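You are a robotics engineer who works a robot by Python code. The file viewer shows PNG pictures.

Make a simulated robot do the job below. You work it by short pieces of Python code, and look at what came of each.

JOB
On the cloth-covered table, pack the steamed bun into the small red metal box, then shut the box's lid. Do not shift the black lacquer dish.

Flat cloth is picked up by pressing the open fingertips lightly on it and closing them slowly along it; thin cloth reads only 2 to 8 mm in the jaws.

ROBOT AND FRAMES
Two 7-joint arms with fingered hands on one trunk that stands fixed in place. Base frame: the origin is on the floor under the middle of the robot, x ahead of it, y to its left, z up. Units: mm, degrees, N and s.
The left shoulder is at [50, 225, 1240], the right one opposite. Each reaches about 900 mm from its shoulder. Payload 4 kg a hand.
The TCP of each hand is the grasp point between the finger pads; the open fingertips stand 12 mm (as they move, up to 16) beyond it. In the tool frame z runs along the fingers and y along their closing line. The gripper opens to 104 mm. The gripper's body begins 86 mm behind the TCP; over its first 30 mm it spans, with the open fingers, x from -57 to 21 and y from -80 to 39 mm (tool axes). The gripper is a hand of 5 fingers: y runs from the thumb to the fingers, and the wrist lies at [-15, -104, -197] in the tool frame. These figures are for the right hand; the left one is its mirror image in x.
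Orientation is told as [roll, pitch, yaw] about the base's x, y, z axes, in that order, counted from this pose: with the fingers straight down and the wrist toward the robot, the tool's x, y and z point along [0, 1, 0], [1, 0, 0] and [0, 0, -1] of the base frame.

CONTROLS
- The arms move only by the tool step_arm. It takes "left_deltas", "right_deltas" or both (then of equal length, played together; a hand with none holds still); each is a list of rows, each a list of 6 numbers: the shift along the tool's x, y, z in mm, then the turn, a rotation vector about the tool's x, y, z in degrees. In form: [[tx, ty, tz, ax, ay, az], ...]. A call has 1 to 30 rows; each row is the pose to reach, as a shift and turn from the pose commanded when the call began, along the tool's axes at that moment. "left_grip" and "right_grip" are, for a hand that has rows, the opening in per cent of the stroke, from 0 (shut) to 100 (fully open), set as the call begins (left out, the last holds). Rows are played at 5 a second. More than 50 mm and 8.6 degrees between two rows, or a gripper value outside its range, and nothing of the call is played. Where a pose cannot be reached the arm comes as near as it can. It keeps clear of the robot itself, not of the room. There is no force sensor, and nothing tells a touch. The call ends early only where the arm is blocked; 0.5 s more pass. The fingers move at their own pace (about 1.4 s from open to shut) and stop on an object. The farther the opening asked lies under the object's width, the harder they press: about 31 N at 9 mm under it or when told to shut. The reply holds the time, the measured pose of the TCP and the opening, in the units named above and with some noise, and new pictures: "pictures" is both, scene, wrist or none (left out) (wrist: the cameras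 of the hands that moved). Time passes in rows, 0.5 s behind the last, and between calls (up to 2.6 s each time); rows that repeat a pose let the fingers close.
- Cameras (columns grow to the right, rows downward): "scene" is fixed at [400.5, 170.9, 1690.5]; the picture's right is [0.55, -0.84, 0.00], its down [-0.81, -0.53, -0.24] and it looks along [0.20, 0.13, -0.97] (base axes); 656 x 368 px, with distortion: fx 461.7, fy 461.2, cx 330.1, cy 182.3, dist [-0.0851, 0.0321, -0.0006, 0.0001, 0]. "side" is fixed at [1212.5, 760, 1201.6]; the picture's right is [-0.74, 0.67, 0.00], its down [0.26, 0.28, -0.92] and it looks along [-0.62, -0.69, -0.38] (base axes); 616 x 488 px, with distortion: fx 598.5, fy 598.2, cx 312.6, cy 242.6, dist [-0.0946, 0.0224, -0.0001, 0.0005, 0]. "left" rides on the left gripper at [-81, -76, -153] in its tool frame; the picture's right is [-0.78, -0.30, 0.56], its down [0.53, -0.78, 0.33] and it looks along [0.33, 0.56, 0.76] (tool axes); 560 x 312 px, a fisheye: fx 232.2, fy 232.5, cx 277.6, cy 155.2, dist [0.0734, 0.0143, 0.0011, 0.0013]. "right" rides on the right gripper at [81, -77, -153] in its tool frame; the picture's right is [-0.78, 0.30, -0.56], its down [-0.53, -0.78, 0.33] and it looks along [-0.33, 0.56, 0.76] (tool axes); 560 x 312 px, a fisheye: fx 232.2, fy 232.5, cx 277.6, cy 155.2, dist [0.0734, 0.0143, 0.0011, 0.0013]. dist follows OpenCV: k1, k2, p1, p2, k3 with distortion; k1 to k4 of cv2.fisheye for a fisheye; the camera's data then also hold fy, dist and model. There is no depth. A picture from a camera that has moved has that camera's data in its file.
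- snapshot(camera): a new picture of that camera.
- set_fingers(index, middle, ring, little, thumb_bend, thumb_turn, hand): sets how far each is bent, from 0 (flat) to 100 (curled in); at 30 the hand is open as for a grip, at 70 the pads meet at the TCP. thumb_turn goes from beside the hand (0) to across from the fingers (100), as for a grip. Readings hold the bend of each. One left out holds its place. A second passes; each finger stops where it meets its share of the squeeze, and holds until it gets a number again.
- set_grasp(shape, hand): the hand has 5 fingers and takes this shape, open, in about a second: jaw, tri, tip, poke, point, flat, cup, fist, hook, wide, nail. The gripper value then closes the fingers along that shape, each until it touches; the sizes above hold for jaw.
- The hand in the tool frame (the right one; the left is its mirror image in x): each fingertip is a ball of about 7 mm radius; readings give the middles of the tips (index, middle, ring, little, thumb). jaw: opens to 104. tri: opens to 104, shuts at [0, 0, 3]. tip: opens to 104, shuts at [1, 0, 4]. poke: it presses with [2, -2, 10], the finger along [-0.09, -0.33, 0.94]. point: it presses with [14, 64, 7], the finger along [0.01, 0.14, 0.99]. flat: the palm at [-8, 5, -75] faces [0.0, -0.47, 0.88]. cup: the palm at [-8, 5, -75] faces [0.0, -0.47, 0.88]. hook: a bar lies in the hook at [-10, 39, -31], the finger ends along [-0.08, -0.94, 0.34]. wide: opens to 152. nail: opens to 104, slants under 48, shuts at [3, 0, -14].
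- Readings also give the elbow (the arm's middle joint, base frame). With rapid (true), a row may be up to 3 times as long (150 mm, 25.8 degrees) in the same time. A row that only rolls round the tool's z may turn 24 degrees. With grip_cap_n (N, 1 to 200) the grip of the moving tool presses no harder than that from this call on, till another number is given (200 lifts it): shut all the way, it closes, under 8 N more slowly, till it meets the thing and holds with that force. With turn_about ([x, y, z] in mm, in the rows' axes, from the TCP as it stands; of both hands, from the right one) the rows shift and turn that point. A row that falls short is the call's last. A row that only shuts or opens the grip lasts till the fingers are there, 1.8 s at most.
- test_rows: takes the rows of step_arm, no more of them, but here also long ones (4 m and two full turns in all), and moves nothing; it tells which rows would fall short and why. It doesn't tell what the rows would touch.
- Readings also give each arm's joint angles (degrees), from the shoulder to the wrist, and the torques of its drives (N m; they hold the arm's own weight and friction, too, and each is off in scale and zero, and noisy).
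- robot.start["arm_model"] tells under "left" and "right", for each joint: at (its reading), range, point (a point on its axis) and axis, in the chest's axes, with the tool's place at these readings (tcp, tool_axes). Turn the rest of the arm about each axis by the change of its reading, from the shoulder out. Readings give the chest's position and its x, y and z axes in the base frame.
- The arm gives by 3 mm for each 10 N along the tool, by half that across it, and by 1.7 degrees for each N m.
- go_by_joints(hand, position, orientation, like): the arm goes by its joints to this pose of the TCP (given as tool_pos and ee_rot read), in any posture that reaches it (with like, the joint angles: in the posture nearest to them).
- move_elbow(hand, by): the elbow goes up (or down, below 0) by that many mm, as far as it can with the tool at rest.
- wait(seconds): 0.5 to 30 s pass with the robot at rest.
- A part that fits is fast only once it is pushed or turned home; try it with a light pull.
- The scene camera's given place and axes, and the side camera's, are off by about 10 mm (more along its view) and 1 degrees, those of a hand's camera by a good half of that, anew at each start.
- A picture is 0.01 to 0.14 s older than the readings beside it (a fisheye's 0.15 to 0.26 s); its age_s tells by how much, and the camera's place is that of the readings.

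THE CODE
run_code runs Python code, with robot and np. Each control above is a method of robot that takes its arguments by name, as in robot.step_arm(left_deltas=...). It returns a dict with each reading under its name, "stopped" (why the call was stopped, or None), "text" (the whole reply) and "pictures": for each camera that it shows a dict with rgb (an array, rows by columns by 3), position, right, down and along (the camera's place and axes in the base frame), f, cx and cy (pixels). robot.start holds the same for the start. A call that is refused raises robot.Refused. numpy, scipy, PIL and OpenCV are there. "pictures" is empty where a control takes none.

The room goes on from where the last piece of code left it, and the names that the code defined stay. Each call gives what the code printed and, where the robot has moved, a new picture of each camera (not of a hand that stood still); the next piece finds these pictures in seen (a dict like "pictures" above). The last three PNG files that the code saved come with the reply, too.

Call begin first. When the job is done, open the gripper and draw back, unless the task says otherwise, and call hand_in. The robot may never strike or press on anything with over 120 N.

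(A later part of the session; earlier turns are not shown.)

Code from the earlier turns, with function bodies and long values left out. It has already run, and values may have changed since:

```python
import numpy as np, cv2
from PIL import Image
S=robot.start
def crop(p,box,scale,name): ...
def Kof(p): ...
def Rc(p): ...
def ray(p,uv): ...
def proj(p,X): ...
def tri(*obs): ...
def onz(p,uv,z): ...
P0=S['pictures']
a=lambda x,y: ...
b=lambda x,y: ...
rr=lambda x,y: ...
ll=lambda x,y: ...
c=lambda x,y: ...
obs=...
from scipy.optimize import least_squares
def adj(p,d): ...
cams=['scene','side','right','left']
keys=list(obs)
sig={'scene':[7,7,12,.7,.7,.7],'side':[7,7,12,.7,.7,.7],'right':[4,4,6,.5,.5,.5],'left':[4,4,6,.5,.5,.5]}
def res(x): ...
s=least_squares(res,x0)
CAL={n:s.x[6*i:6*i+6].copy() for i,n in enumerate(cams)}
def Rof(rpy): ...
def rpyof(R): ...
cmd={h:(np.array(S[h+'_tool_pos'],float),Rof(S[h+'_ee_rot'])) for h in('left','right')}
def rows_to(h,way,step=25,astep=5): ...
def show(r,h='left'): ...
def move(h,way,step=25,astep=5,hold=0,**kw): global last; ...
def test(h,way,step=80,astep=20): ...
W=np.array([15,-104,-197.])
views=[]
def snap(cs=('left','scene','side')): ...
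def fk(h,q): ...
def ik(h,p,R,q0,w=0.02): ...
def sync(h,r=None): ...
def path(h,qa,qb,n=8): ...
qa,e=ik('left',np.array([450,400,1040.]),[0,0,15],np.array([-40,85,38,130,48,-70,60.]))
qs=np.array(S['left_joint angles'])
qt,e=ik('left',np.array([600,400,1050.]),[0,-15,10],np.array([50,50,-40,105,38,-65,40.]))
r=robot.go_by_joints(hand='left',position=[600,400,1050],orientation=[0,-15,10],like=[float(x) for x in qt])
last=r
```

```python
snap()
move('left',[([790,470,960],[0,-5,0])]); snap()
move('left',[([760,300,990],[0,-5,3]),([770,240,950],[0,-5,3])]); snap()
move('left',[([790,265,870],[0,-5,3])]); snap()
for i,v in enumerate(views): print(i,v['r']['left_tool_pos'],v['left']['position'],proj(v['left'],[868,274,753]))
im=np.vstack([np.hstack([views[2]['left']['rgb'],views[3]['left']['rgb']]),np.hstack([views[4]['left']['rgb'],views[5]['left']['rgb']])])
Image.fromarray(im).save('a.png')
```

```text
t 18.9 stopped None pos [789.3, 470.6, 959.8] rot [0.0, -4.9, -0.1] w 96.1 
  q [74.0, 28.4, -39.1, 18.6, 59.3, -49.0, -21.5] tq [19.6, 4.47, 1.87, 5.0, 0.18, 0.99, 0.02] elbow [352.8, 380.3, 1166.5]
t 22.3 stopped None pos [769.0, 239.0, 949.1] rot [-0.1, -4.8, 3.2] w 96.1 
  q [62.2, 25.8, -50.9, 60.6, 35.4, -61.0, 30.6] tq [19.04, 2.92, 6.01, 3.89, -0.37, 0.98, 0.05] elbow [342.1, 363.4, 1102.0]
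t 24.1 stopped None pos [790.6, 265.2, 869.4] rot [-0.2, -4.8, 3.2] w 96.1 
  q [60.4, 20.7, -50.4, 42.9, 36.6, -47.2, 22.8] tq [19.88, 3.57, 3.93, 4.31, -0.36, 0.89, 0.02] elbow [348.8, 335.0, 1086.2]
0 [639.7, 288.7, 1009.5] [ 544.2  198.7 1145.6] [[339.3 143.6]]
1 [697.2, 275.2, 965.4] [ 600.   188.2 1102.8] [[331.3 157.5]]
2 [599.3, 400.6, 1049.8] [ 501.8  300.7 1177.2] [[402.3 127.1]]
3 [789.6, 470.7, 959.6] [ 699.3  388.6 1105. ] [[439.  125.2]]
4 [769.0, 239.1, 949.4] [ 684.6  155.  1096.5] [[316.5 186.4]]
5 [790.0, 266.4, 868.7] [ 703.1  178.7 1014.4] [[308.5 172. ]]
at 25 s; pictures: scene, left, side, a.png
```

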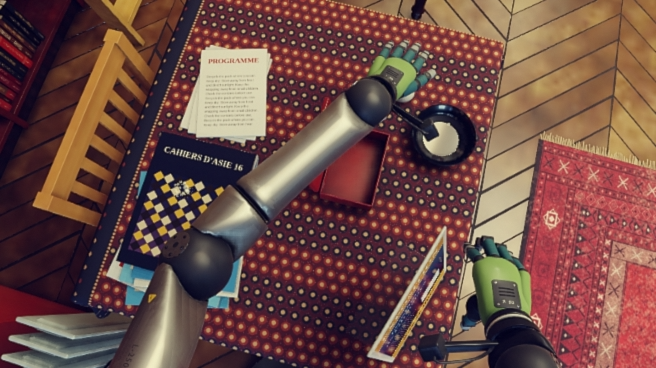

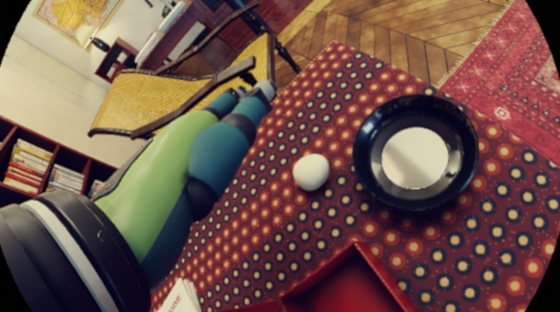

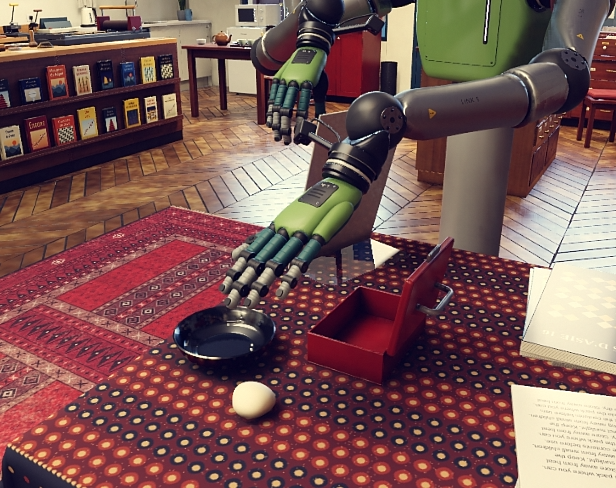

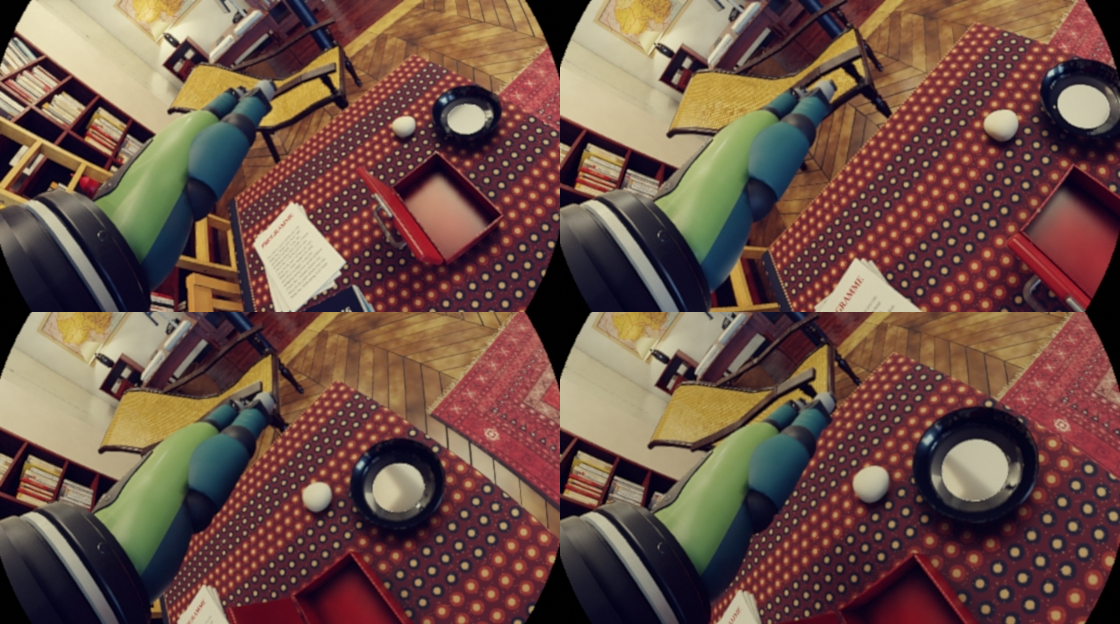

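```python
from scipy import ndimage as ndi
from scipy.spatial import cKDTree
def dots(p,sg=1.3,th=14):
    g=p['rgb'][...,1].astype(float)
    d=ndi.gaussian_filter(g,sg)-ndi.gaussian_filter(g,sg*2.5)
    m=(d==ndi.maximum_filter(d,5))&(d>th); m[:3]=m[-3:]=False; m[:,:3]=m[:,-3:]=False
    out=[]
    for y,x in zip(*np.nonzero(m)):
        hxx=d[y,x+1]+d[y,x-1]-2*d[y,x]; hyy=d[y+1,x]+d[y-1,x]-2*d[y,x]; hxy=(d[y+1,x+1]+d[y-1,x-1]-d[y+1,x-1]-d[y-1,x+1])/4
        H=np.array([[hxx,hxy],[hxy,hyy]]); ev=np.linalg.eigvalsh(H)
        if ev[1]>=0 or ev[0]/ev[1]>3: continue
        o=-np.linalg.solve(H,[(d[y,x+1]-d[y,x-1])/2,(d[y+1,x]-d[y-1,x])/2]); out.append([x+o[0],y+o[1]])
    return np.array(out)
def rays(p,uv):
    pt=np.array(uv,float)[None]
    n=(cv2.fisheye.undistortPoints(pt,Kof(p),np.array(p['dist'],float)) if p['model']=='fisheye' else cv2.undistortPoints(pt,Kof(p),np.array(p['dist'],float))).reshape(-1,2)
    return np.c_[n,np.ones(len(n))]@Rc(p).T
def onzs(p,uv,z):
    d=rays(p,uv); return p['position']+d*((z-p['position'][2])/d[:,2])[:,None]
ims=[('scene',P0['scene']),('side',P0['side']),('left',P0['left']),('right',P0['right'])]+[('left',v['left']) for v in views]
D=[dots(p) for n,p in ims]
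def valid(X): return (X[:,0]>430)&(X[:,0]<950)&(X[:,1]>60)&(X[:,1]<480)&(np.hypot(X[:,0]-820,X[:,1]-147)>100)&(np.hypot(X[:,0]-868,X[:,1]-274)>40)&~((X[:,0]>540)&(X[:,0]<770)&(X[:,1]>170)&(X[:,1]<400))
def ortho(p,z,x0=450,x1=1000,y0=0,y1=550,s=1):
    xs,ys=np.meshgrid(np.arange(x1,x0,-1/s),np.arange(y1,y0,-1/s),indexing='ij')
    uv=proj(p,np.c_[xs.ravel(),ys.ravel(),np.full(xs.size,z)]).astype(np.float32).reshape(xs.shape+(2,))
    return cv2.remap(p['rgb'],uv[...,0],uv[...,1],cv2.INTER_CUBIC)
for z in (724,728,732,736,740):
    ref=onzs(adj(ims[0][1],CAL['scene']),D[0],z); ref=ref[valid(ref)]; T=cKDTree(ref[:,:2]); o=[]
    for (n,p),d in list(zip(ims,D))[1:]:
        X=onzs(adj(p,CAL[n]),d,z); X=X[valid(X)]; dd,i=T.query(X[:,:2]); o.append(np.median(dd))
    print(z,np.array(o))
```

```text
724 [ 3.4  8.3 10.4  5.1  6.8  6.   5.   7.3  5.7]
728 [7.9 6.  8.  4.4 5.7 5.1 4.2 6.2 3.9]
732 [13.   3.7  5.1  3.7  4.7  4.3  3.1  5.1  2.1]
736 [5.1 1.8 2.  2.9 3.7 3.4 2.4 4.5 0.7]
740 [3.7 1.5 2.1 2.5 3.  2.8 1.9 4.1 1.9]
at 25 s; pictures: none, as the robot has not moved
```

```python
z=737.
ref=onzs(adj(ims[0][1],CAL['scene']),D[0],z); ok=valid(ref); ref=ref[ok]; refuv=D[0][ok]; T=cKDTree(ref[:,:2])
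M=[]
for k,((n,p),d) in enumerate(zip(ims,D)):
    if k==0: M.append(None); continue
    X=onzs(adj(p,CAL[n]),d,z); ok=valid(X); dd,i=T.query(X[ok,:2]); g=dd<8; M.append((i[g],d[ok][g])); print(n,g.sum(),len(g))
def cam_k(x,k):
    n,p=ims[k]; i=cams.index(n); q=adj(p,x[6*i:6*i+6])
    if k>=2: q=adj(q,x[25+6*(k-2):31+6*(k-2)])
    return q
kidx={'scene':0,'side':1,'left':2,'right':3}
nv=len(ims)-2
def res2(x):
    r=[np.concatenate([x[6*i:6*i+6]/sig[n] for i,n in enumerate(cams)]),(x[25:25+6*nv].reshape(-1,6)/[.6,.6,.6,.12,.12,.12]).ravel()]
    C=[cam_k(x,k) for k in range(len(ims))]
    X=onzs(C[0],refuv,x[24])
    for k in range(1,len(ims)):
        r.append(((proj(C[k],X[M[k][0]])-M[k][1])/0.5).ravel())
    for j,k in enumerate(keys):
        for n,uv in obs[k].items(): r.append((proj(C[kidx[n]],x[25+6*nv+3*j:28+6*nv+3*j])[0]-uv)/0.7)
    return np.concatenate(r)
x0=np.r_[s.x[:24],737,np.zeros(6*nv),s.x[24:]]
s2=least_squares(res2,x0,loss='soft_l1'); print(s2.cost,len(s2.fun),np.median(abs(s2.fun)))
np.set_printoptions(precision=2)
print(s2.x[:24].reshape(4,6),'z',s2.x[24]); print(s2.x[25:25+6*nv].reshape(-1,6))
np.set_printoptions(precision=1)
cov=np.linalg.inv(s2.jac.T@s2.jac); sdv=np.sqrt(np.diag(cov))
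PT={}
for j,k in enumerate(keys): PT[k]=s2.x[25+6*nv+3*j:28+6*nv+3*j]; print(k,PT[k],sdv[25+6*nv+3*j:28+6*nv+3*j])
CAL={n:s2.x[6*i:6*i+6].copy() for i,n in enumerate(cams)}; ZT=s2.x[24]
def tips(r,h='left'): return np.array(r[h+'_tool_pos'])+np.array(r[h+'_fingertips'])@Rof(r[h+'_ee_rot']).T
def over(p,n,X,box,sc_,name=None,rad=7):
    q=adj(p,CAL[n]); im=np.array(Image.fromarray(p['rgb']).crop(box).resize((int((box[2]-box[0])*sc_),int((box[3]-box[1])*sc_)),Image.BICUBIC))
    for x in np.atleast_2d(X):
        uv=(proj(q,x)[0]-box[:2]+.5)*sc_-.5; rr_=rad*q['f']/np.linalg.norm(x-q['position'])*sc_
        cv2.circle(im,tuple(int(round(t)) for t in uv),int(rr_),(0,255,255),1)
    if name: Image.fromarray(im).save(name)
    return im
v=views[5]
over(v['side'],'side',tips(v['r']),(190,200,350,430),5,'a.png')
over(v['scene'],'scene',tips(v['r']),(350,20,470,120),8,'b.png');
```

```text
side 81 91
left 165 177
right 109 127
left 135 136
left 106 108
left 144 148
left 90 94
left 101 103
left 89 90
169.80381655296623 2170 0.1246376875647286
[[ 5.66 -0.1  -2.92  0.48  0.16  0.2 ]
 [-0.96 -0.11  6.99 -0.13  0.11 -0.02]
 [-0.93  0.99 -0.16 -0.73  0.22  0.11]
 [-2.84 -1.73 -0.87 -0.84 -0.1  -0.44]] z 737.8235429496604
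[[ 0.19 -0.01  0.34  0.06 -0.02 -0.06]
 [-0.02  0.02 -0.   -0.02  0.01  0.01]
 [-0.26 -0.17 -0.15 -0.02 -0.05 -0.01]
 [ 0.18  0.33  0.23 -0.05 -0.02  0.04]
 [-0.03  0.   -0.2   0.01  0.05  0.02]
 [-0.21  0.17  0.11 -0.06 -0.06  0.  ]
 [ 1.52  0.07 -0.13 -0.06  0.05 -0.01]
 [-0.91 -0.54 -0.18  0.14  0.05 -0.01]]
bun [868.7 274.8 753.3] [2.6 2.8 2.9]
far front [751.4 242.8 784.6] [2.4 2.6 2.8]
far hinge [717.2 343.6 785.6] [2.6 2.8 2.9]
near front [602.5 194.2 783.9] [2.2 2.4 2.9]
near hinge [569.1 295.8 783.6] [2.5 2.7 3.7]
lid far top [710.1 370.1 893.7] [2.5 2.8 2.8]
lid near top [560.4 321.7 892. ] [2.3 2.7 2.8]
poster top far [ 582.3   80.4 1030.2] [2.3 2.3 2.9]
poster top near [ 367.8   81.2 1025.6] [2.1 2.3 2.9]
at 25 s; pictures: a.png, b.png
```

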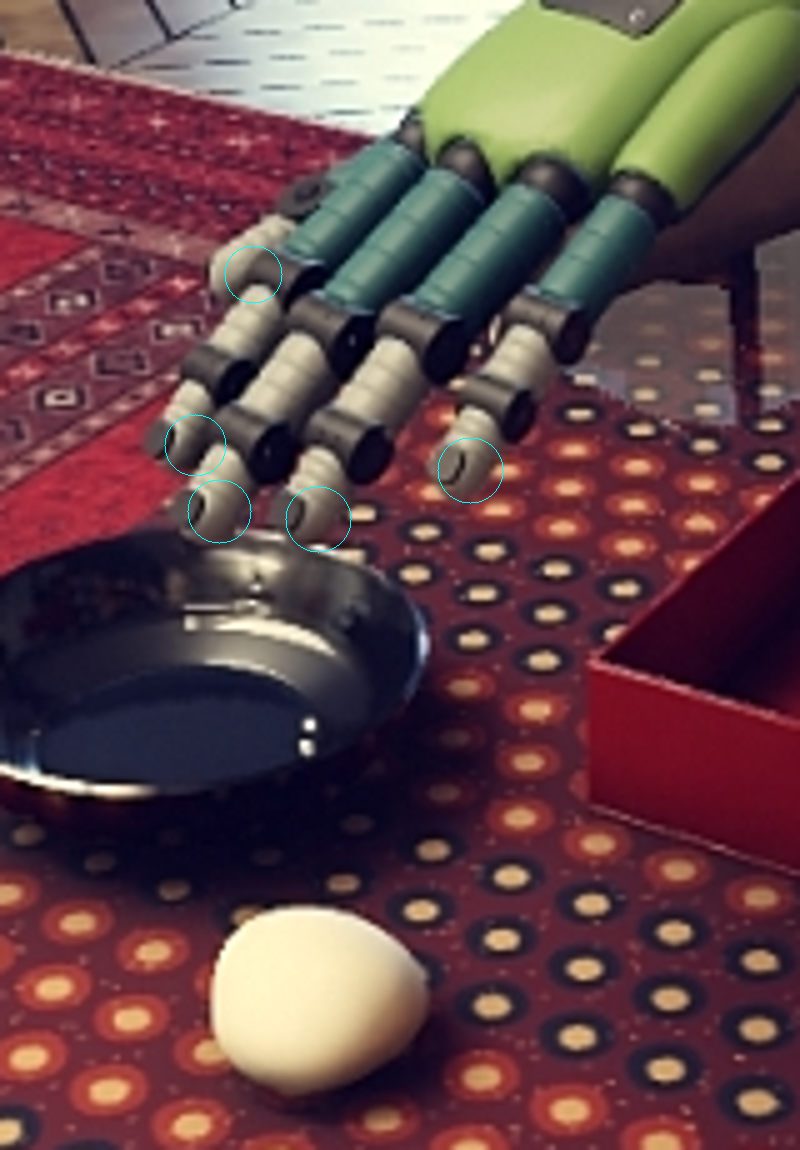

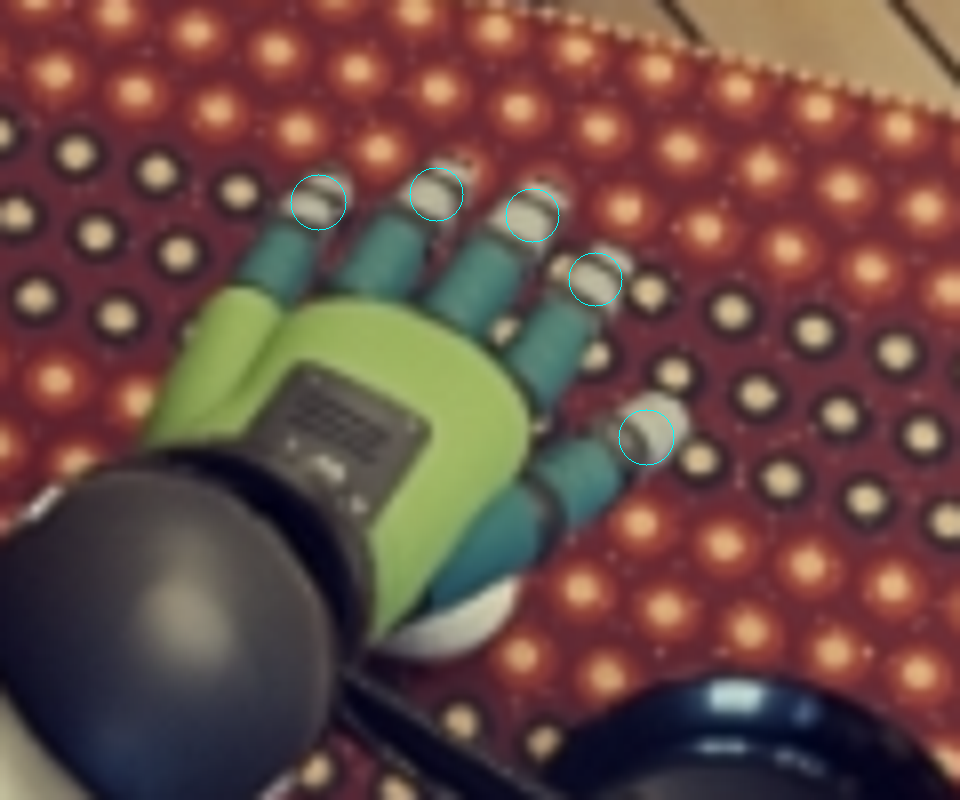

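```python
C=[cam_k(s2.x,k) for k in range(len(ims))]
tiles=[];masks=[]
B=np.array([868.7,274.8,753.3])
def bunmask(q,B,Z=8,h=None):
    uv=proj(q,B)[0]; h=h or int(40*q['f']/np.linalg.norm(B-q['position'])*1.25)+1
    x0,y0=int(uv[0])-h,int(uv[1])-h
    im=np.array(Image.fromarray(q['rgb']).crop((x0,y0,x0+2*h,y0+2*h)).resize((2*h*Z,2*h*Z),Image.BICUBIC))
    return im,(x0,y0,Z)
for k,q in enumerate(C):
    im,o=bunmask(q,B); f=im.astype(float)
    m=(f[...,1]>0.72*f[...,0])&(f[...,1]>70)
    m=ndi.binary_opening(m,iterations=int(im.shape[0]/14)); lab,_=ndi.label(m); m=lab==lab[im.shape[0]//2,im.shape[1]//2]
    masks.append((m,o)); im2=im.copy(); im2[m^ndi.binary_erosion(m,iterations=1)]=(0,255,0)
    tiles.append(cv2.resize(im2,(280,280),interpolation=cv2.INTER_AREA))
Image.fromarray(np.vstack([np.hstack(tiles[:5]),np.hstack(tiles[5:10])])).save('a.png')
g=np.stack(np.meshgrid(np.arange(830,910,1.),np.arange(235,315,1.),np.arange(725,795,1.),indexing='ij'),-1).reshape(-1,3)
cnt=np.zeros(len(g))
for q,(m,(x0,y0,Z)) in zip(C,masks):
    uv=((proj(q,g)-[x0,y0]+.5)*Z).astype(int); ok=(uv>=0).all(1)&(uv<m.shape[0]).all(1)
    cnt[ok]+=m[uv[ok,1],uv[ok,0]]
H=g[(cnt>=9)]
Hs=H
ms,(x0,y0,Z)=masks[1]; uv=((proj(C[1],H)-[x0,y0]+.5)*Z).astype(int); H=H[ms[uv[:,1],uv[:,0]]]
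print(H.min(0),H.max(0),H.mean(0))
for z in range(730,785,4):
    h=H[H[:,2]==z]
    if len(h): print(z,h.min(0)[:2],h.max(0)[:2])
```

```text
[842. 247. 725.] [897. 300. 782.] [870.  272.7 754.1]
730 [865. 253.] [882. 275.]
734 [861. 252.] [885. 279.]
738 [856. 251.] [887. 284.]
742 [851. 250.] [890. 288.]
746 [847. 249.] [893. 292.]
750 [843. 248.] [896. 296.]
754 [842. 247.] [897. 299.]
758 [844. 247.] [894. 300.]
762 [847. 248.] [891. 299.]
766 [851. 252.] [888. 297.]
770 [854. 256.] [884. 295.]
774 [858. 262.] [880. 293.]
778 [861. 268.] [876. 292.]
782 [865. 284.] [866. 287.]
at 25 s; pictures: a.png
```

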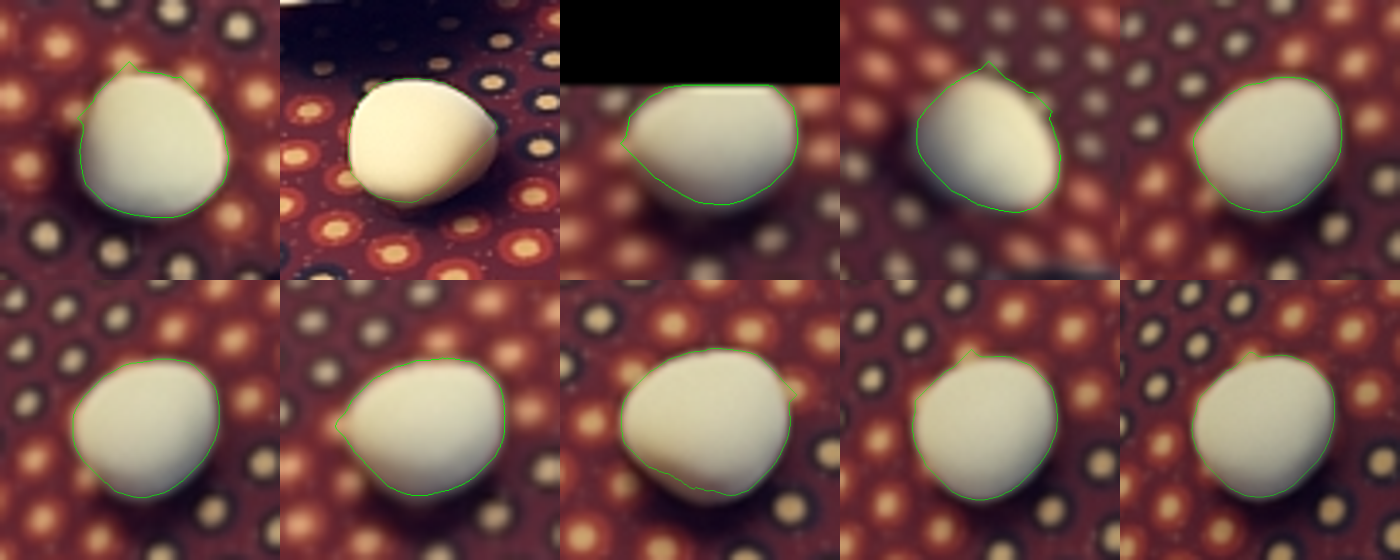

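```python
r=robot.set_grasp(shape='jaw',hand='left'); tl=[]
for f_,t_ in ((30,55),(25,70),(20,85),(15,100)):
    r=robot.set_fingers(index=f_,middle=f_,ring=f_,little=f_,thumb_bend=t_,thumb_turn=100,hand='left'); last=r
    t=np.array(r['left_fingertips']); print(r['left_bend'],t.tolist(),np.linalg.norm(t-W,axis=1))
    p=robot.snapshot(camera='side')['pictures']['side']; tl.append(over(p,'side',tips(r),(220,160,400,360),3))
Image.fromarray(np.vstack([np.hstack(tl[:2]),np.hstack(tl[2:])])).save('a.png')
```

```text
[31.0, 30.0, 30.0, 30.0, 58.0, 100.0] [[-7.1, 59.1, 3.0], [10.5, 59.5, 4.1], [28.3, 59.6, -0.2], [43.3, 56.5, -19.2], [-0.1, -27.2, 2.8]] [259.  259.2 256.3 241.2 214.6]
[26.0, 25.0, 25.0, 27.0, 71.0, 100.0] [[-6.9, 65.4, 0.5], [11.2, 67.3, 1.9], [29.3, 66.2, -2.3], [43.8, 59.0, -20.1], [0.5, -8.2, 3.4]] [261.1 262.5 259.  242.3 222.6]
[21.0, 20.0, 20.0, 20.0, 100.0, 76.0] [[-8.0, 73.3, -3.6], [11.1, 76.0, -0.5], [28.6, 73.6, -5.3], [45.6, 62.9, -22.7], [-9.4, 16.9, -9.9]] [263.4 266.5 261.7 243.3 224.1]
[14.0, 15.0, 15.0, 14.0, 100.0, 41.0] [[-7.5, 79.4, -8.0], [11.1, 84.8, -3.2], [30.3, 79.7, -8.6], [48.1, 67.5, -26.8], [-25.9, 32.0, -28.3]] [264.3 270.6 263.6 243.9 220.5]
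at 30 s; pictures: scene, left, side, a.png
```

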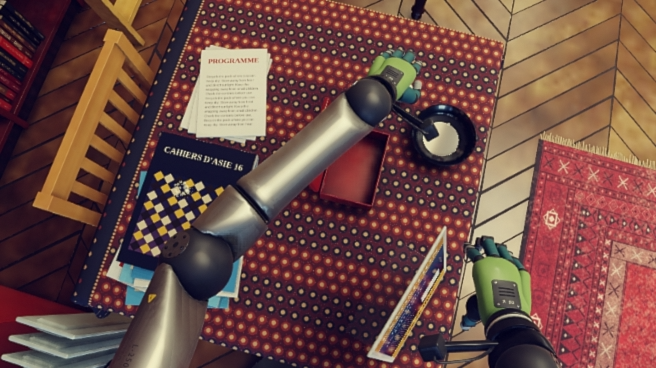

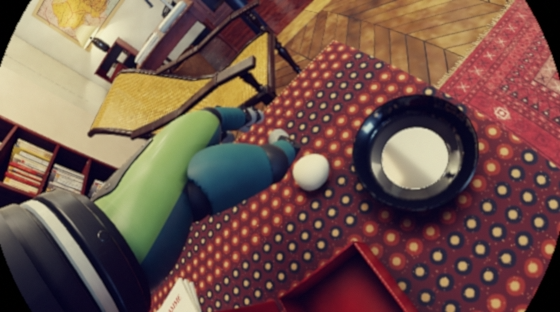

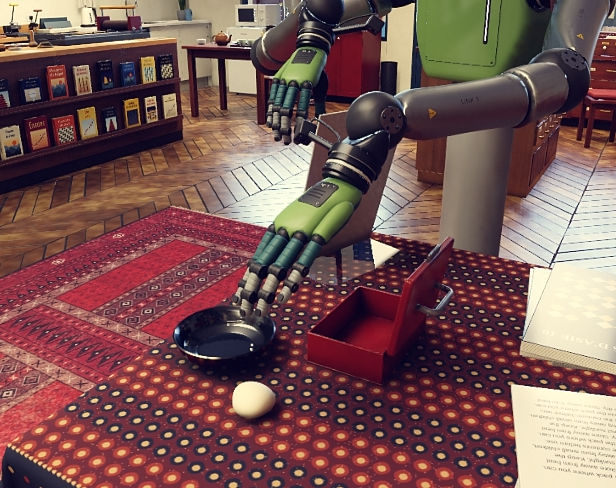

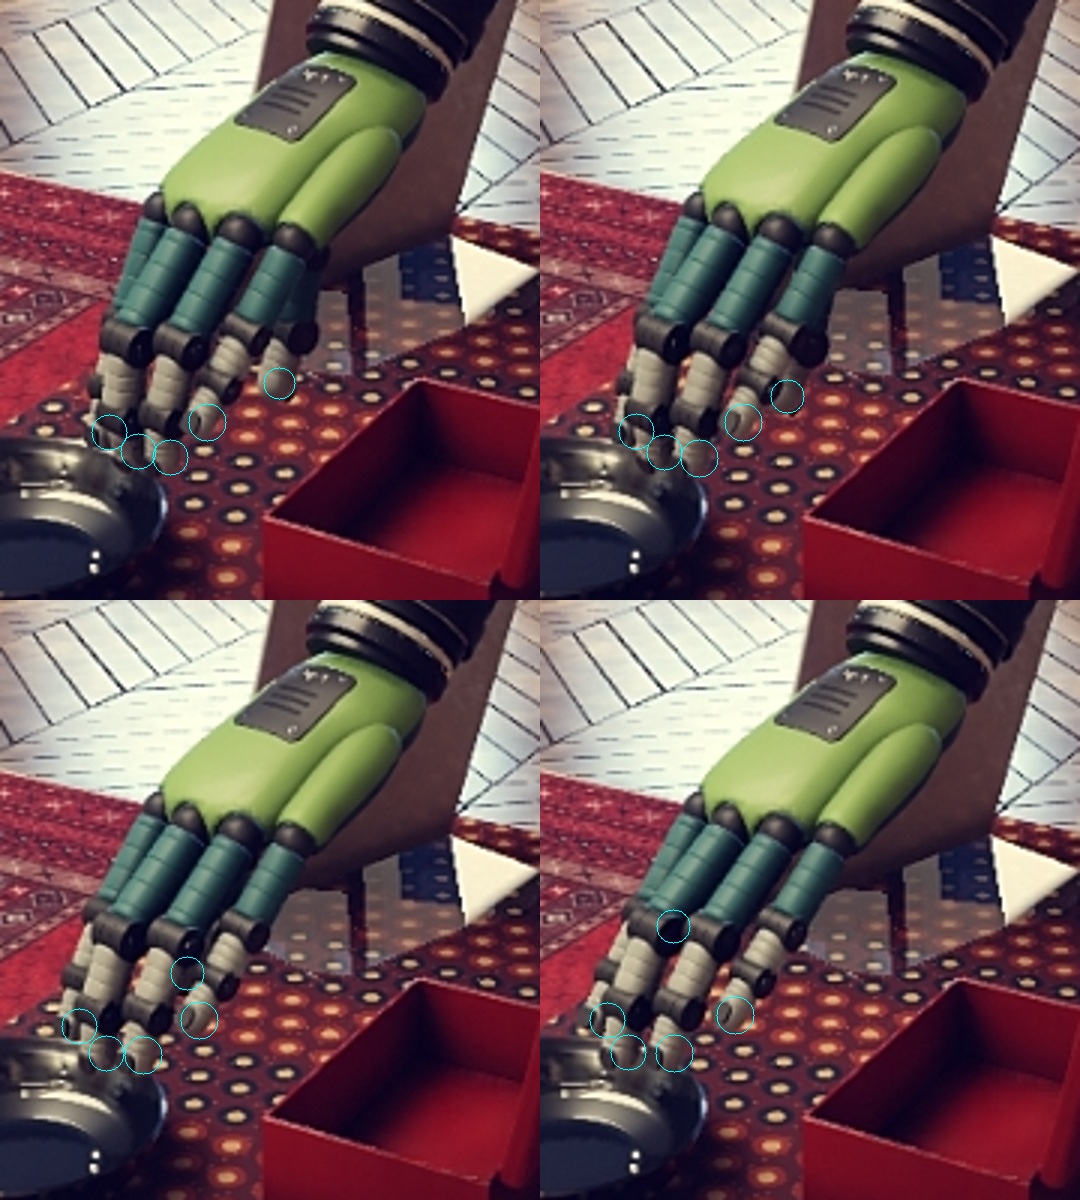

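```python
r=robot.set_grasp(shape='flat',hand='left'); last=r; print(r['left_bend'],r['left_fingertips'])
SH=np.array([50,225,1239.3]); MT=np.array([10.5,106.5,-19.7])
def at(pt,local,rpy): return (np.array(pt,float)-Rof(rpy)@np.array(local,float),rpy)
def clear(r,h='left'):
    P,Q,pts=fk(h,np.array(r[h+'_joint angles'])); 
    arm=np.vstack([np.linspace(pts[3],pts[5],30),np.linspace(pts[5],P+Q@np.array([15,0,-100]),10)])
    lid=np.linspace(PT['lid far top'],PT['lid near top'],30); po=np.linspace(PT['poster top far'],PT['poster top near'],30)
    cam=P+Q@np.array([-81,-76,-153])
    d=lambda A,B:np.linalg.norm(A[:,None]-B[None],axis=2).min()
    print('arm axis-lid %.0f, arm-poster %.0f cam-poster %.0f, wrist dist %.1f'%(d(arm,lid),d(arm,po),d(cam[None],po),np.linalg.norm(pts[5]-SH)))
for tp in ([878,273,805],[882,273,790],[882,273,778],[885,273,776]):
    p,o=at(tp,MT,[0,-11,2.5]); print(tp,np.linalg.norm(tp-SH),np.linalg.norm(p+Rof(o)@W-SH)); test('left',[(p,o)])
move('left',[at([878,273,805],MT,[0,-11,2.5])],step=12,hold=2); clear(last); print(tips(last))
p=robot.snapshot(camera='side')['pictures']['side']; over(p,'side',tips(last),(190,280,350,440),6,'a.png');
```

```text
[1.0, 1.0, 3.0, 2.0, 34.0, 8.0] [[-10.7, 93.9, -20.7], [10.9, 105.1, -18.6], [31.6, 94.8, -21.6], [54.3, 73.8, -34.2], [-43.8, 54.0, -45.5]]
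[878, 273, 805] 936.218185040218 661.2537291819872
every row is in reach
left fingertips at the last pose, as now bent (base frame): [[866.0, 251.0, 804.0], [877.0, 273.0, 803.0], [865.0, 294.0, 805.0], [842.0, 315.0, 813.0], [824.0, 216.0, 821.0]]
[882, 273, 790] 946.7832328468857 671.7222157706557
every row is in reach
left fingertips at the last pose, as now bent (base frame): [[870.0, 251.0, 789.0], [881.0, 273.0, 788.0], [869.0, 294.0, 790.0], [845.0, 315.0, 798.0], [828.0, 216.0, 806.0]]
[882, 273, 778] 952.5364507461119 677.4399473115495
every row is in reach
left fingertips at the last pose, as now bent (base frame): [[870.0, 251.0, 777.0], [881.0, 273.0, 776.0], [869.0, 294.0, 778.0], [846.0, 315.0, 786.0], [828.0, 216.0, 794.0]]
[885, 273, 776] 956.1254572492043 681.0264246917026
every row is in reach
left fingertips at the last pose, as now bent (base frame): [[873.0, 251.0, 775.0], [884.0, 273.0, 774.0], [872.0, 294.0, 776.0], [849.0, 315.0, 784.0], [831.0, 216.0, 792.0]]
t 33.4 stopped None pos [777.2, 257.4, 765.2] rot [0.2, -11.1, 2.5] w 0.0 
  q [52.2, 16.7, -50.4, 34.6, 27.1, -28.6, 28.0] tq [19.12, 3.75, 3.47, 5.16, -0.23, 0.96, 0.02] elbow [327.3, 311.7, 1042.2]
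arm axis-lid 83, arm-poster 207 cam-poster 185, wrist dist 661.0
[[865.8 250.5 803.6]
 [876.3 273.  805.8]
 [867.1 294.2 807.4]
 [842.1 315.6 816.1]
 [824.8 219.3 821.7]]
at 33 s; pictures: scene, left, side, a.png
```

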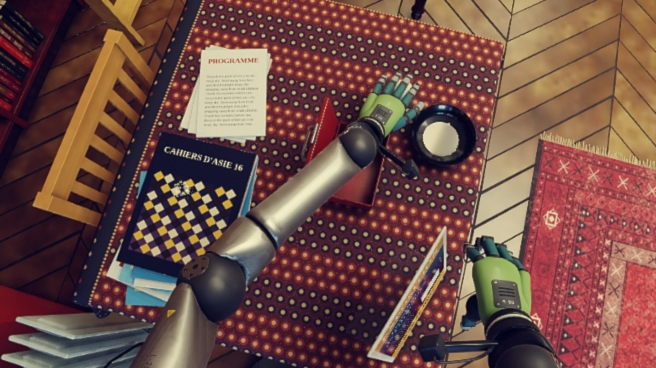

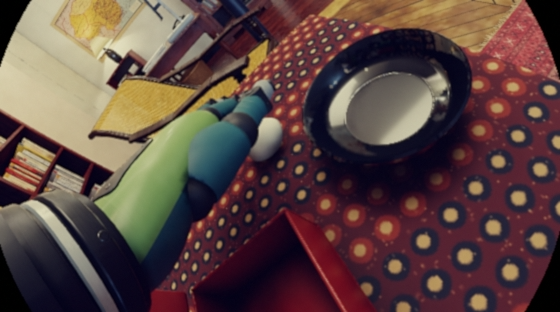

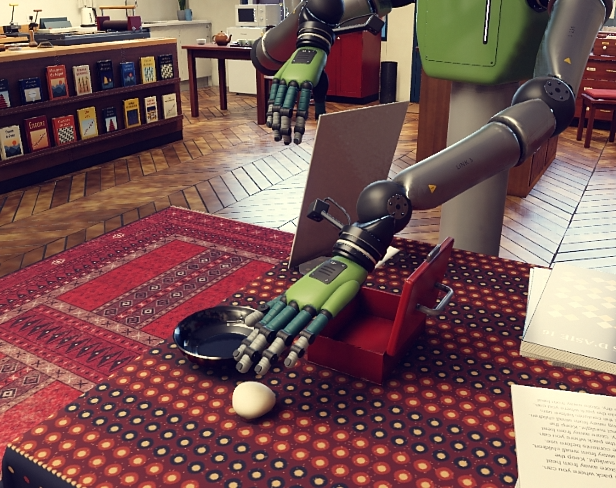

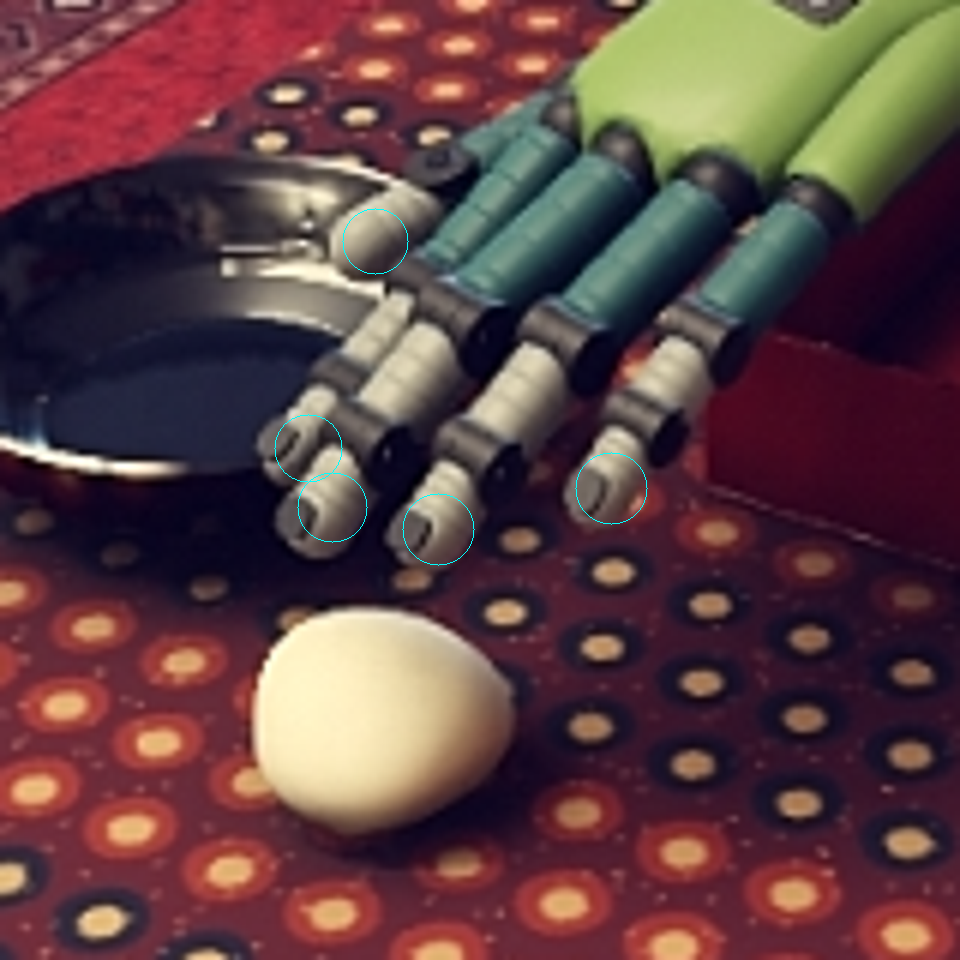

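```python
def sidecrop(r,box=(200,320,340,440),s=3.5):
    p=r['pictures'].get('side') or robot.snapshot(camera='side')['pictures']['side']
    return over(p,'side',tips(r),box,s)
tl=[]
for tp in ([884,273,790],[884,273,785],[884,273,781],[884,273,778]):
    r=move('left',[at(tp,MT,[0,-11,2.5])],step=4,hold=2); print(tips(r)[:3].tolist(),r['left_bend']); tl.append(sidecrop(r))
Image.fromarray(np.vstack([np.hstack(tl[:2]),np.hstack(tl[2:])])).save('a.png'); clear(r)
```

```text
t 34.9 stopped None pos [784.1, 258.4, 750.2] rot [0.1, -11.1, 2.5] w 0.0 
  q [54.4, 12.8, -50.5, 24.4, 31.3, -23.3, 22.4] tq [19.06, 3.19, 2.46, 4.89, -0.24, 1.04, 0.08] elbow [340.7, 288.8, 1050.6]
[[873.1313677879476, 251.73929657230653, 789.6886132911188], [883.1685825919233, 274.0001878266869, 790.7642710152588], [873.9763433299361, 295.2139753901261, 792.3415961446009]] [0.0, 0.0, 0.0, 0.0, 71.0, 0.0]
t 35.8 stopped None pos [784.3, 257.5, 745.5] rot [0.2, -11.1, 2.5] w 0.0 
  q [54.9, 11.7, -50.4, 21.7, 32.4, -21.8, 20.8] tq [19.56, 2.91, 2.01, 4.32, -0.23, 0.99, 0.1] elbow [340.8, 282.0, 1049.4]
[[873.3365615642205, 250.80166176866416, 784.9705329297617], [883.3663778913666, 273.0640519782755, 786.0835318510167], [874.1671306881526, 294.27201912249063, 787.6978368110697]] [0.0, 0.0, 0.0, 0.0, 71.0, 0.0]
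t 36.5 stopped None pos [783.2, 258.5, 741.9] rot [0.2, -11.1, 2.5] w 0.0 
  q [55.1, 11.0, -50.2, 19.7, 33.6, -20.6, 19.3] tq [20.09, 2.01, 2.02, 4.66, -0.22, 0.91, 0.02] elbow [342.7, 273.1, 1050.4]
[[872.2365615642206, 251.80166176866416, 781.3705329297617], [882.2663778913667, 274.0640519782755, 782.4835318510167], [873.0671306881527, 295.27201912249063, 784.0978368110697]] [0.0, 0.0, 0.0, 0.0, 71.0, 0.0]
t 37.3 stopped None pos [784.3, 258.7, 739.0] rot [0.2, -11.2, 2.5] w 0.0 
  q [56.0, 9.6, -49.8, 16.3, 35.9, -19.0, 16.2] tq [19.53, 2.11, 1.45, 4.51, -0.12, 1.02, 0.07] elbow [346.3, 268.9, 1054.2]
[[873.2676031827866, 251.9986509807093, 778.6252129991987], [883.2954620853867, 274.26095572731924, 779.7573937262083], [874.093412648522, 295.468800523371, 781.357270367728]] [0.0, 0.0, 0.0, 0.0, 71.0, 0.0]
arm axis-lid 76, arm-poster 187 cam-poster 208, wrist dist 678.6
at 37 s; pictures: scene, left, side, a.png
```

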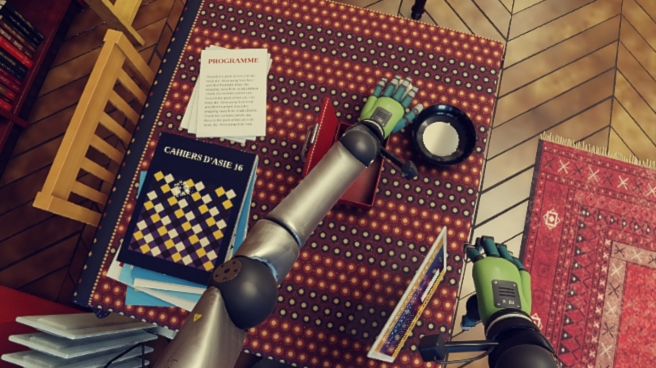

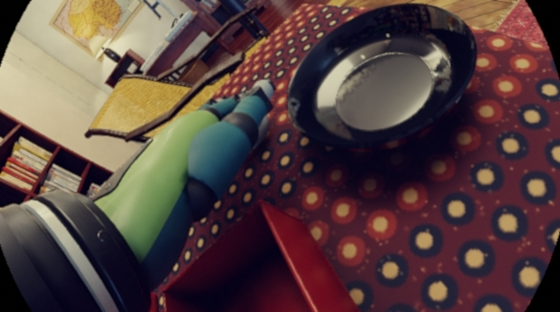

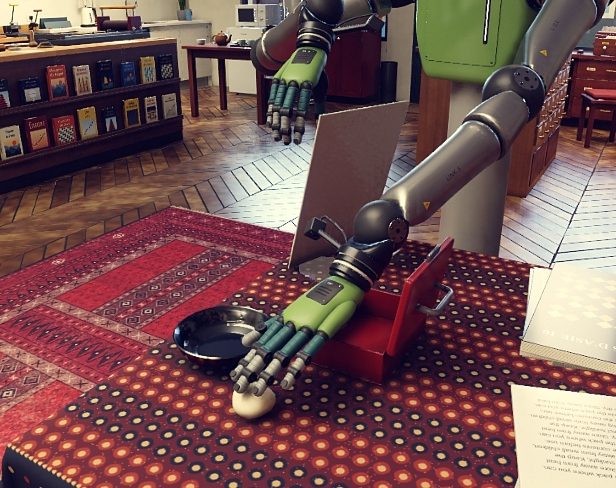

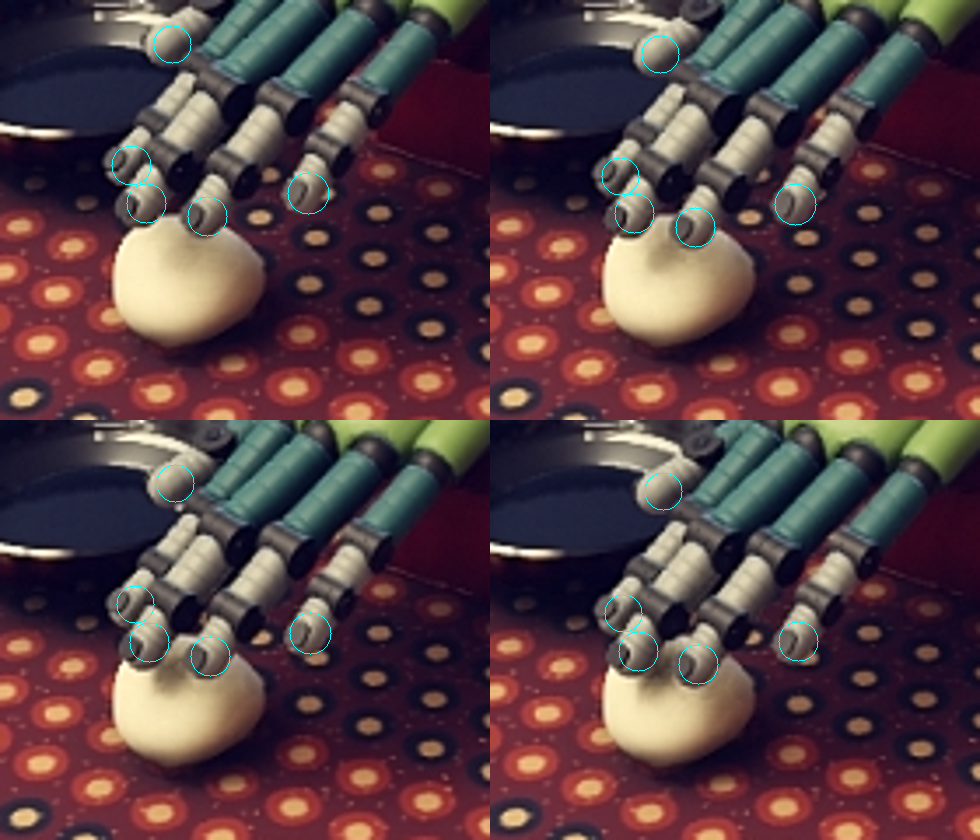

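```python
tl=[]
for tp in ([884,273,776],[883,273,774],[882,273,772],[881,273,770]):
    r=move('left',[at(tp,MT,[0,-10.6,2.5])],step=4,hold=2); print(tips(r)[:3].round(1).tolist(),r['left_bend']); tl.append(sidecrop(r))
Image.fromarray(np.vstack([np.hstack(tl[:2]),np.hstack(tl[2:])])).save('a.png'); clear(r)
```

```text
t 37.9 stopped None pos [782.6, 257.8, 736.2] rot [-0.1, -10.5, 2.4] w 0.0 
  q [56.4, 9.0, -49.4, 14.6, 37.9, -18.7, 13.8] tq [19.98, 2.26, 1.6, 3.9, -0.21, 1.04, 0.04] elbow [345.9, 261.9, 1056.5]
[[872.6, 250.5, 774.8], [882.1, 273.3, 775.7], [873.0, 294.6, 777.3]] [0.0, 0.0, 0.0, 0.0, 71.0, 0.0]
t 38.6 stopped None pos [782.8, 257.1, 736.8] rot [-0.1, -10.5, 2.4] w 0.0 
  q [56.4, 8.7, -49.3, 14.0, 38.1, -18.3, 13.5] tq [19.34, 2.83, 1.18, 3.99, -0.05, 1.08, 0.0] elbow [343.4, 262.8, 1056.0]
[[872.8, 249.8, 775.4], [882.3, 272.6, 776.3], [873.2, 293.9, 777.9]] [0.0, 0.0, 0.0, 0.0, 71.0, 0.0]
t 39.3 stopped None pos [781.9, 257.7, 733.4] rot [-0.1, -10.6, 2.4] w 0.0 
  q [56.7, 8.2, -48.9, 12.5, 39.3, -17.5, 11.7] tq [20.11, 2.21, 1.35, 3.42, -0.14, 0.92, -0.01] elbow [348.5, 260.6, 1060.0]
[[871.8, 250.4, 772.1], [881.3, 273.2, 773.1], [872.2, 294.5, 774.6]] [0.0, 0.0, 0.0, 0.0, 71.0, 0.0]
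t 40.4 stopped None pos [780.0, 259.3, 731.3] rot [-0.1, -10.6, 2.4] w 0.0 
  q [56.2, 8.4, -49.1, 13.3, 38.5, -17.6, 12.8] tq [19.46, 1.85, 1.65, 3.72, -0.01, 1.04, -0.05] elbow [345.0, 261.0, 1059.3]
[[869.7, 251.7, 771.6], [879.9, 273.7, 770.7], [870.3, 296.1, 772.5]] [0.0, 0.0, 0.0, 0.0, 71.0, 0.0]
arm axis-lid 73, arm-poster 181 cam-poster 212, wrist dist 679.9
at 40 s; pictures: scene, left, side, a.png
```

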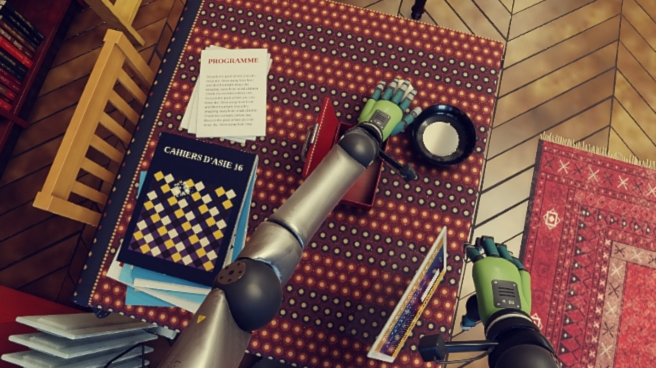

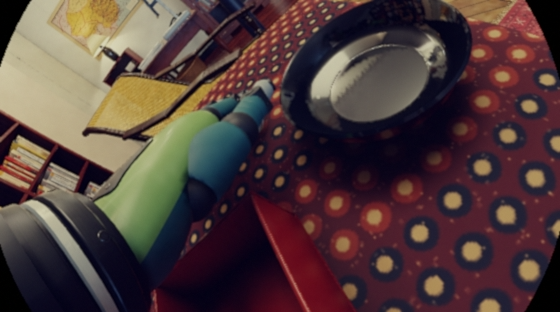

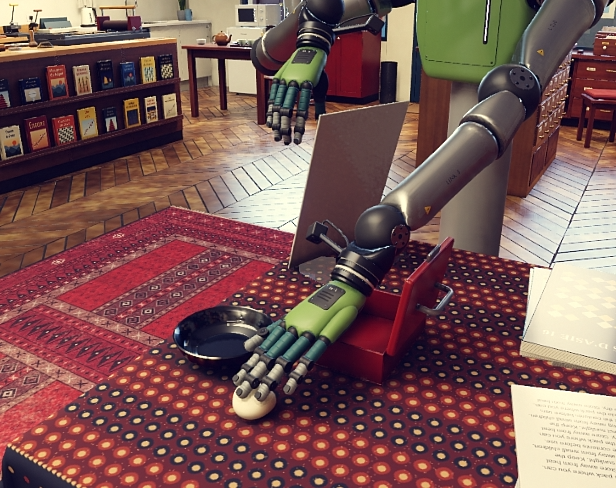

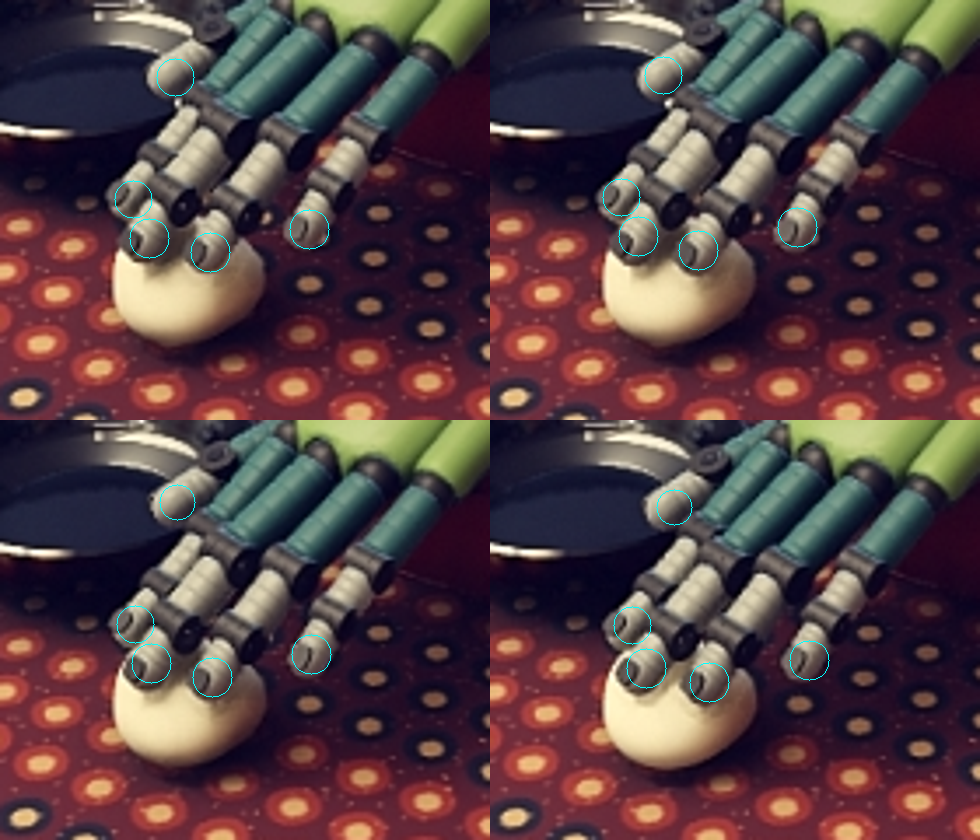

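```python
tl=[]
for tp in ([877,273,768],[872,273,767.5],[866,273,767],[860,273,767]):
    r=move('left',[at(tp,MT,[0,-10.0,2.5])],step=3,hold=1); print(tips(r)[:3].round(1).tolist(),r['left_bend']); tl.append(sidecrop(r))
Image.fromarray(np.vstack([np.hstack(tl[:2]),np.hstack(tl[2:])])).save('a.png'); clear(r)
```

```text
t 41.4 stopped None pos [776.1, 259.1, 729.9] rot [0.2, -10.1, 2.4] w 96.0 
  q [55.0, 10.1, -49.9, 17.6, 35.4, -19.8, 16.9] tq [18.75, 3.43, 1.73, 3.8, -0.05, 0.93, -0.06] elbow [341.4, 270.8, 1050.9]
[[866.3, 250.5, 771.4], [876.6, 274.3, 768.6], [866.8, 295.7, 770.5]] [0.0, 0.0, 0.0, 0.0, 71.0, 0.0]
t 42.3 stopped None pos [770.8, 259.1, 730.1] rot [0.3, -10.1, 2.4] w 96.0 
  q [52.8, 12.7, -50.3, 24.1, 31.0, -22.4, 22.5] tq [19.02, 2.36, 2.39, 3.85, -0.09, 0.93, -0.04] elbow [330.6, 286.9, 1039.6]
[[861.6, 250.2, 770.5], [871.3, 274.2, 768.8], [861.4, 295.7, 770.8]] [0.0, 1.0, 0.0, 0.0, 71.0, 0.0]
t 43.5 stopped None pos [765.0, 258.4, 728.4] rot [0.2, -10.1, 2.4] w 96.0 
  q [51.8, 14.9, -53.9, 28.5, 29.8, -23.5, 27.8] tq [18.66, 2.69, 2.92, 3.18, -0.06, 0.75, -0.11] elbow [326.6, 298.8, 1037.8]
[[855.8, 249.5, 768.8], [864.9, 273.7, 766.0], [855.7, 295.0, 769.0]] [0.0, 0.0, 0.0, 0.0, 71.0, 0.0]
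t 44.4 stopped None pos [759.7, 257.6, 730.3] rot [0.3, -10.1, 2.4] w 96.0 
  q [50.1, 16.8, -53.6, 33.2, 27.1, -25.5, 30.8] tq [18.57, 2.77, 3.38, 3.12, -0.12, 0.87, -0.04] elbow [317.7, 314.2, 1033.5]
[[850.5, 248.7, 770.7], [859.2, 272.5, 768.2], [850.3, 294.2, 771.0]] [0.0, 0.0, 0.0, 0.0, 71.0, 0.0]
arm axis-lid 59, arm-poster 217 cam-poster 204, wrist dist 662.9
at 44 s; pictures: scene, left, side, a.png
```

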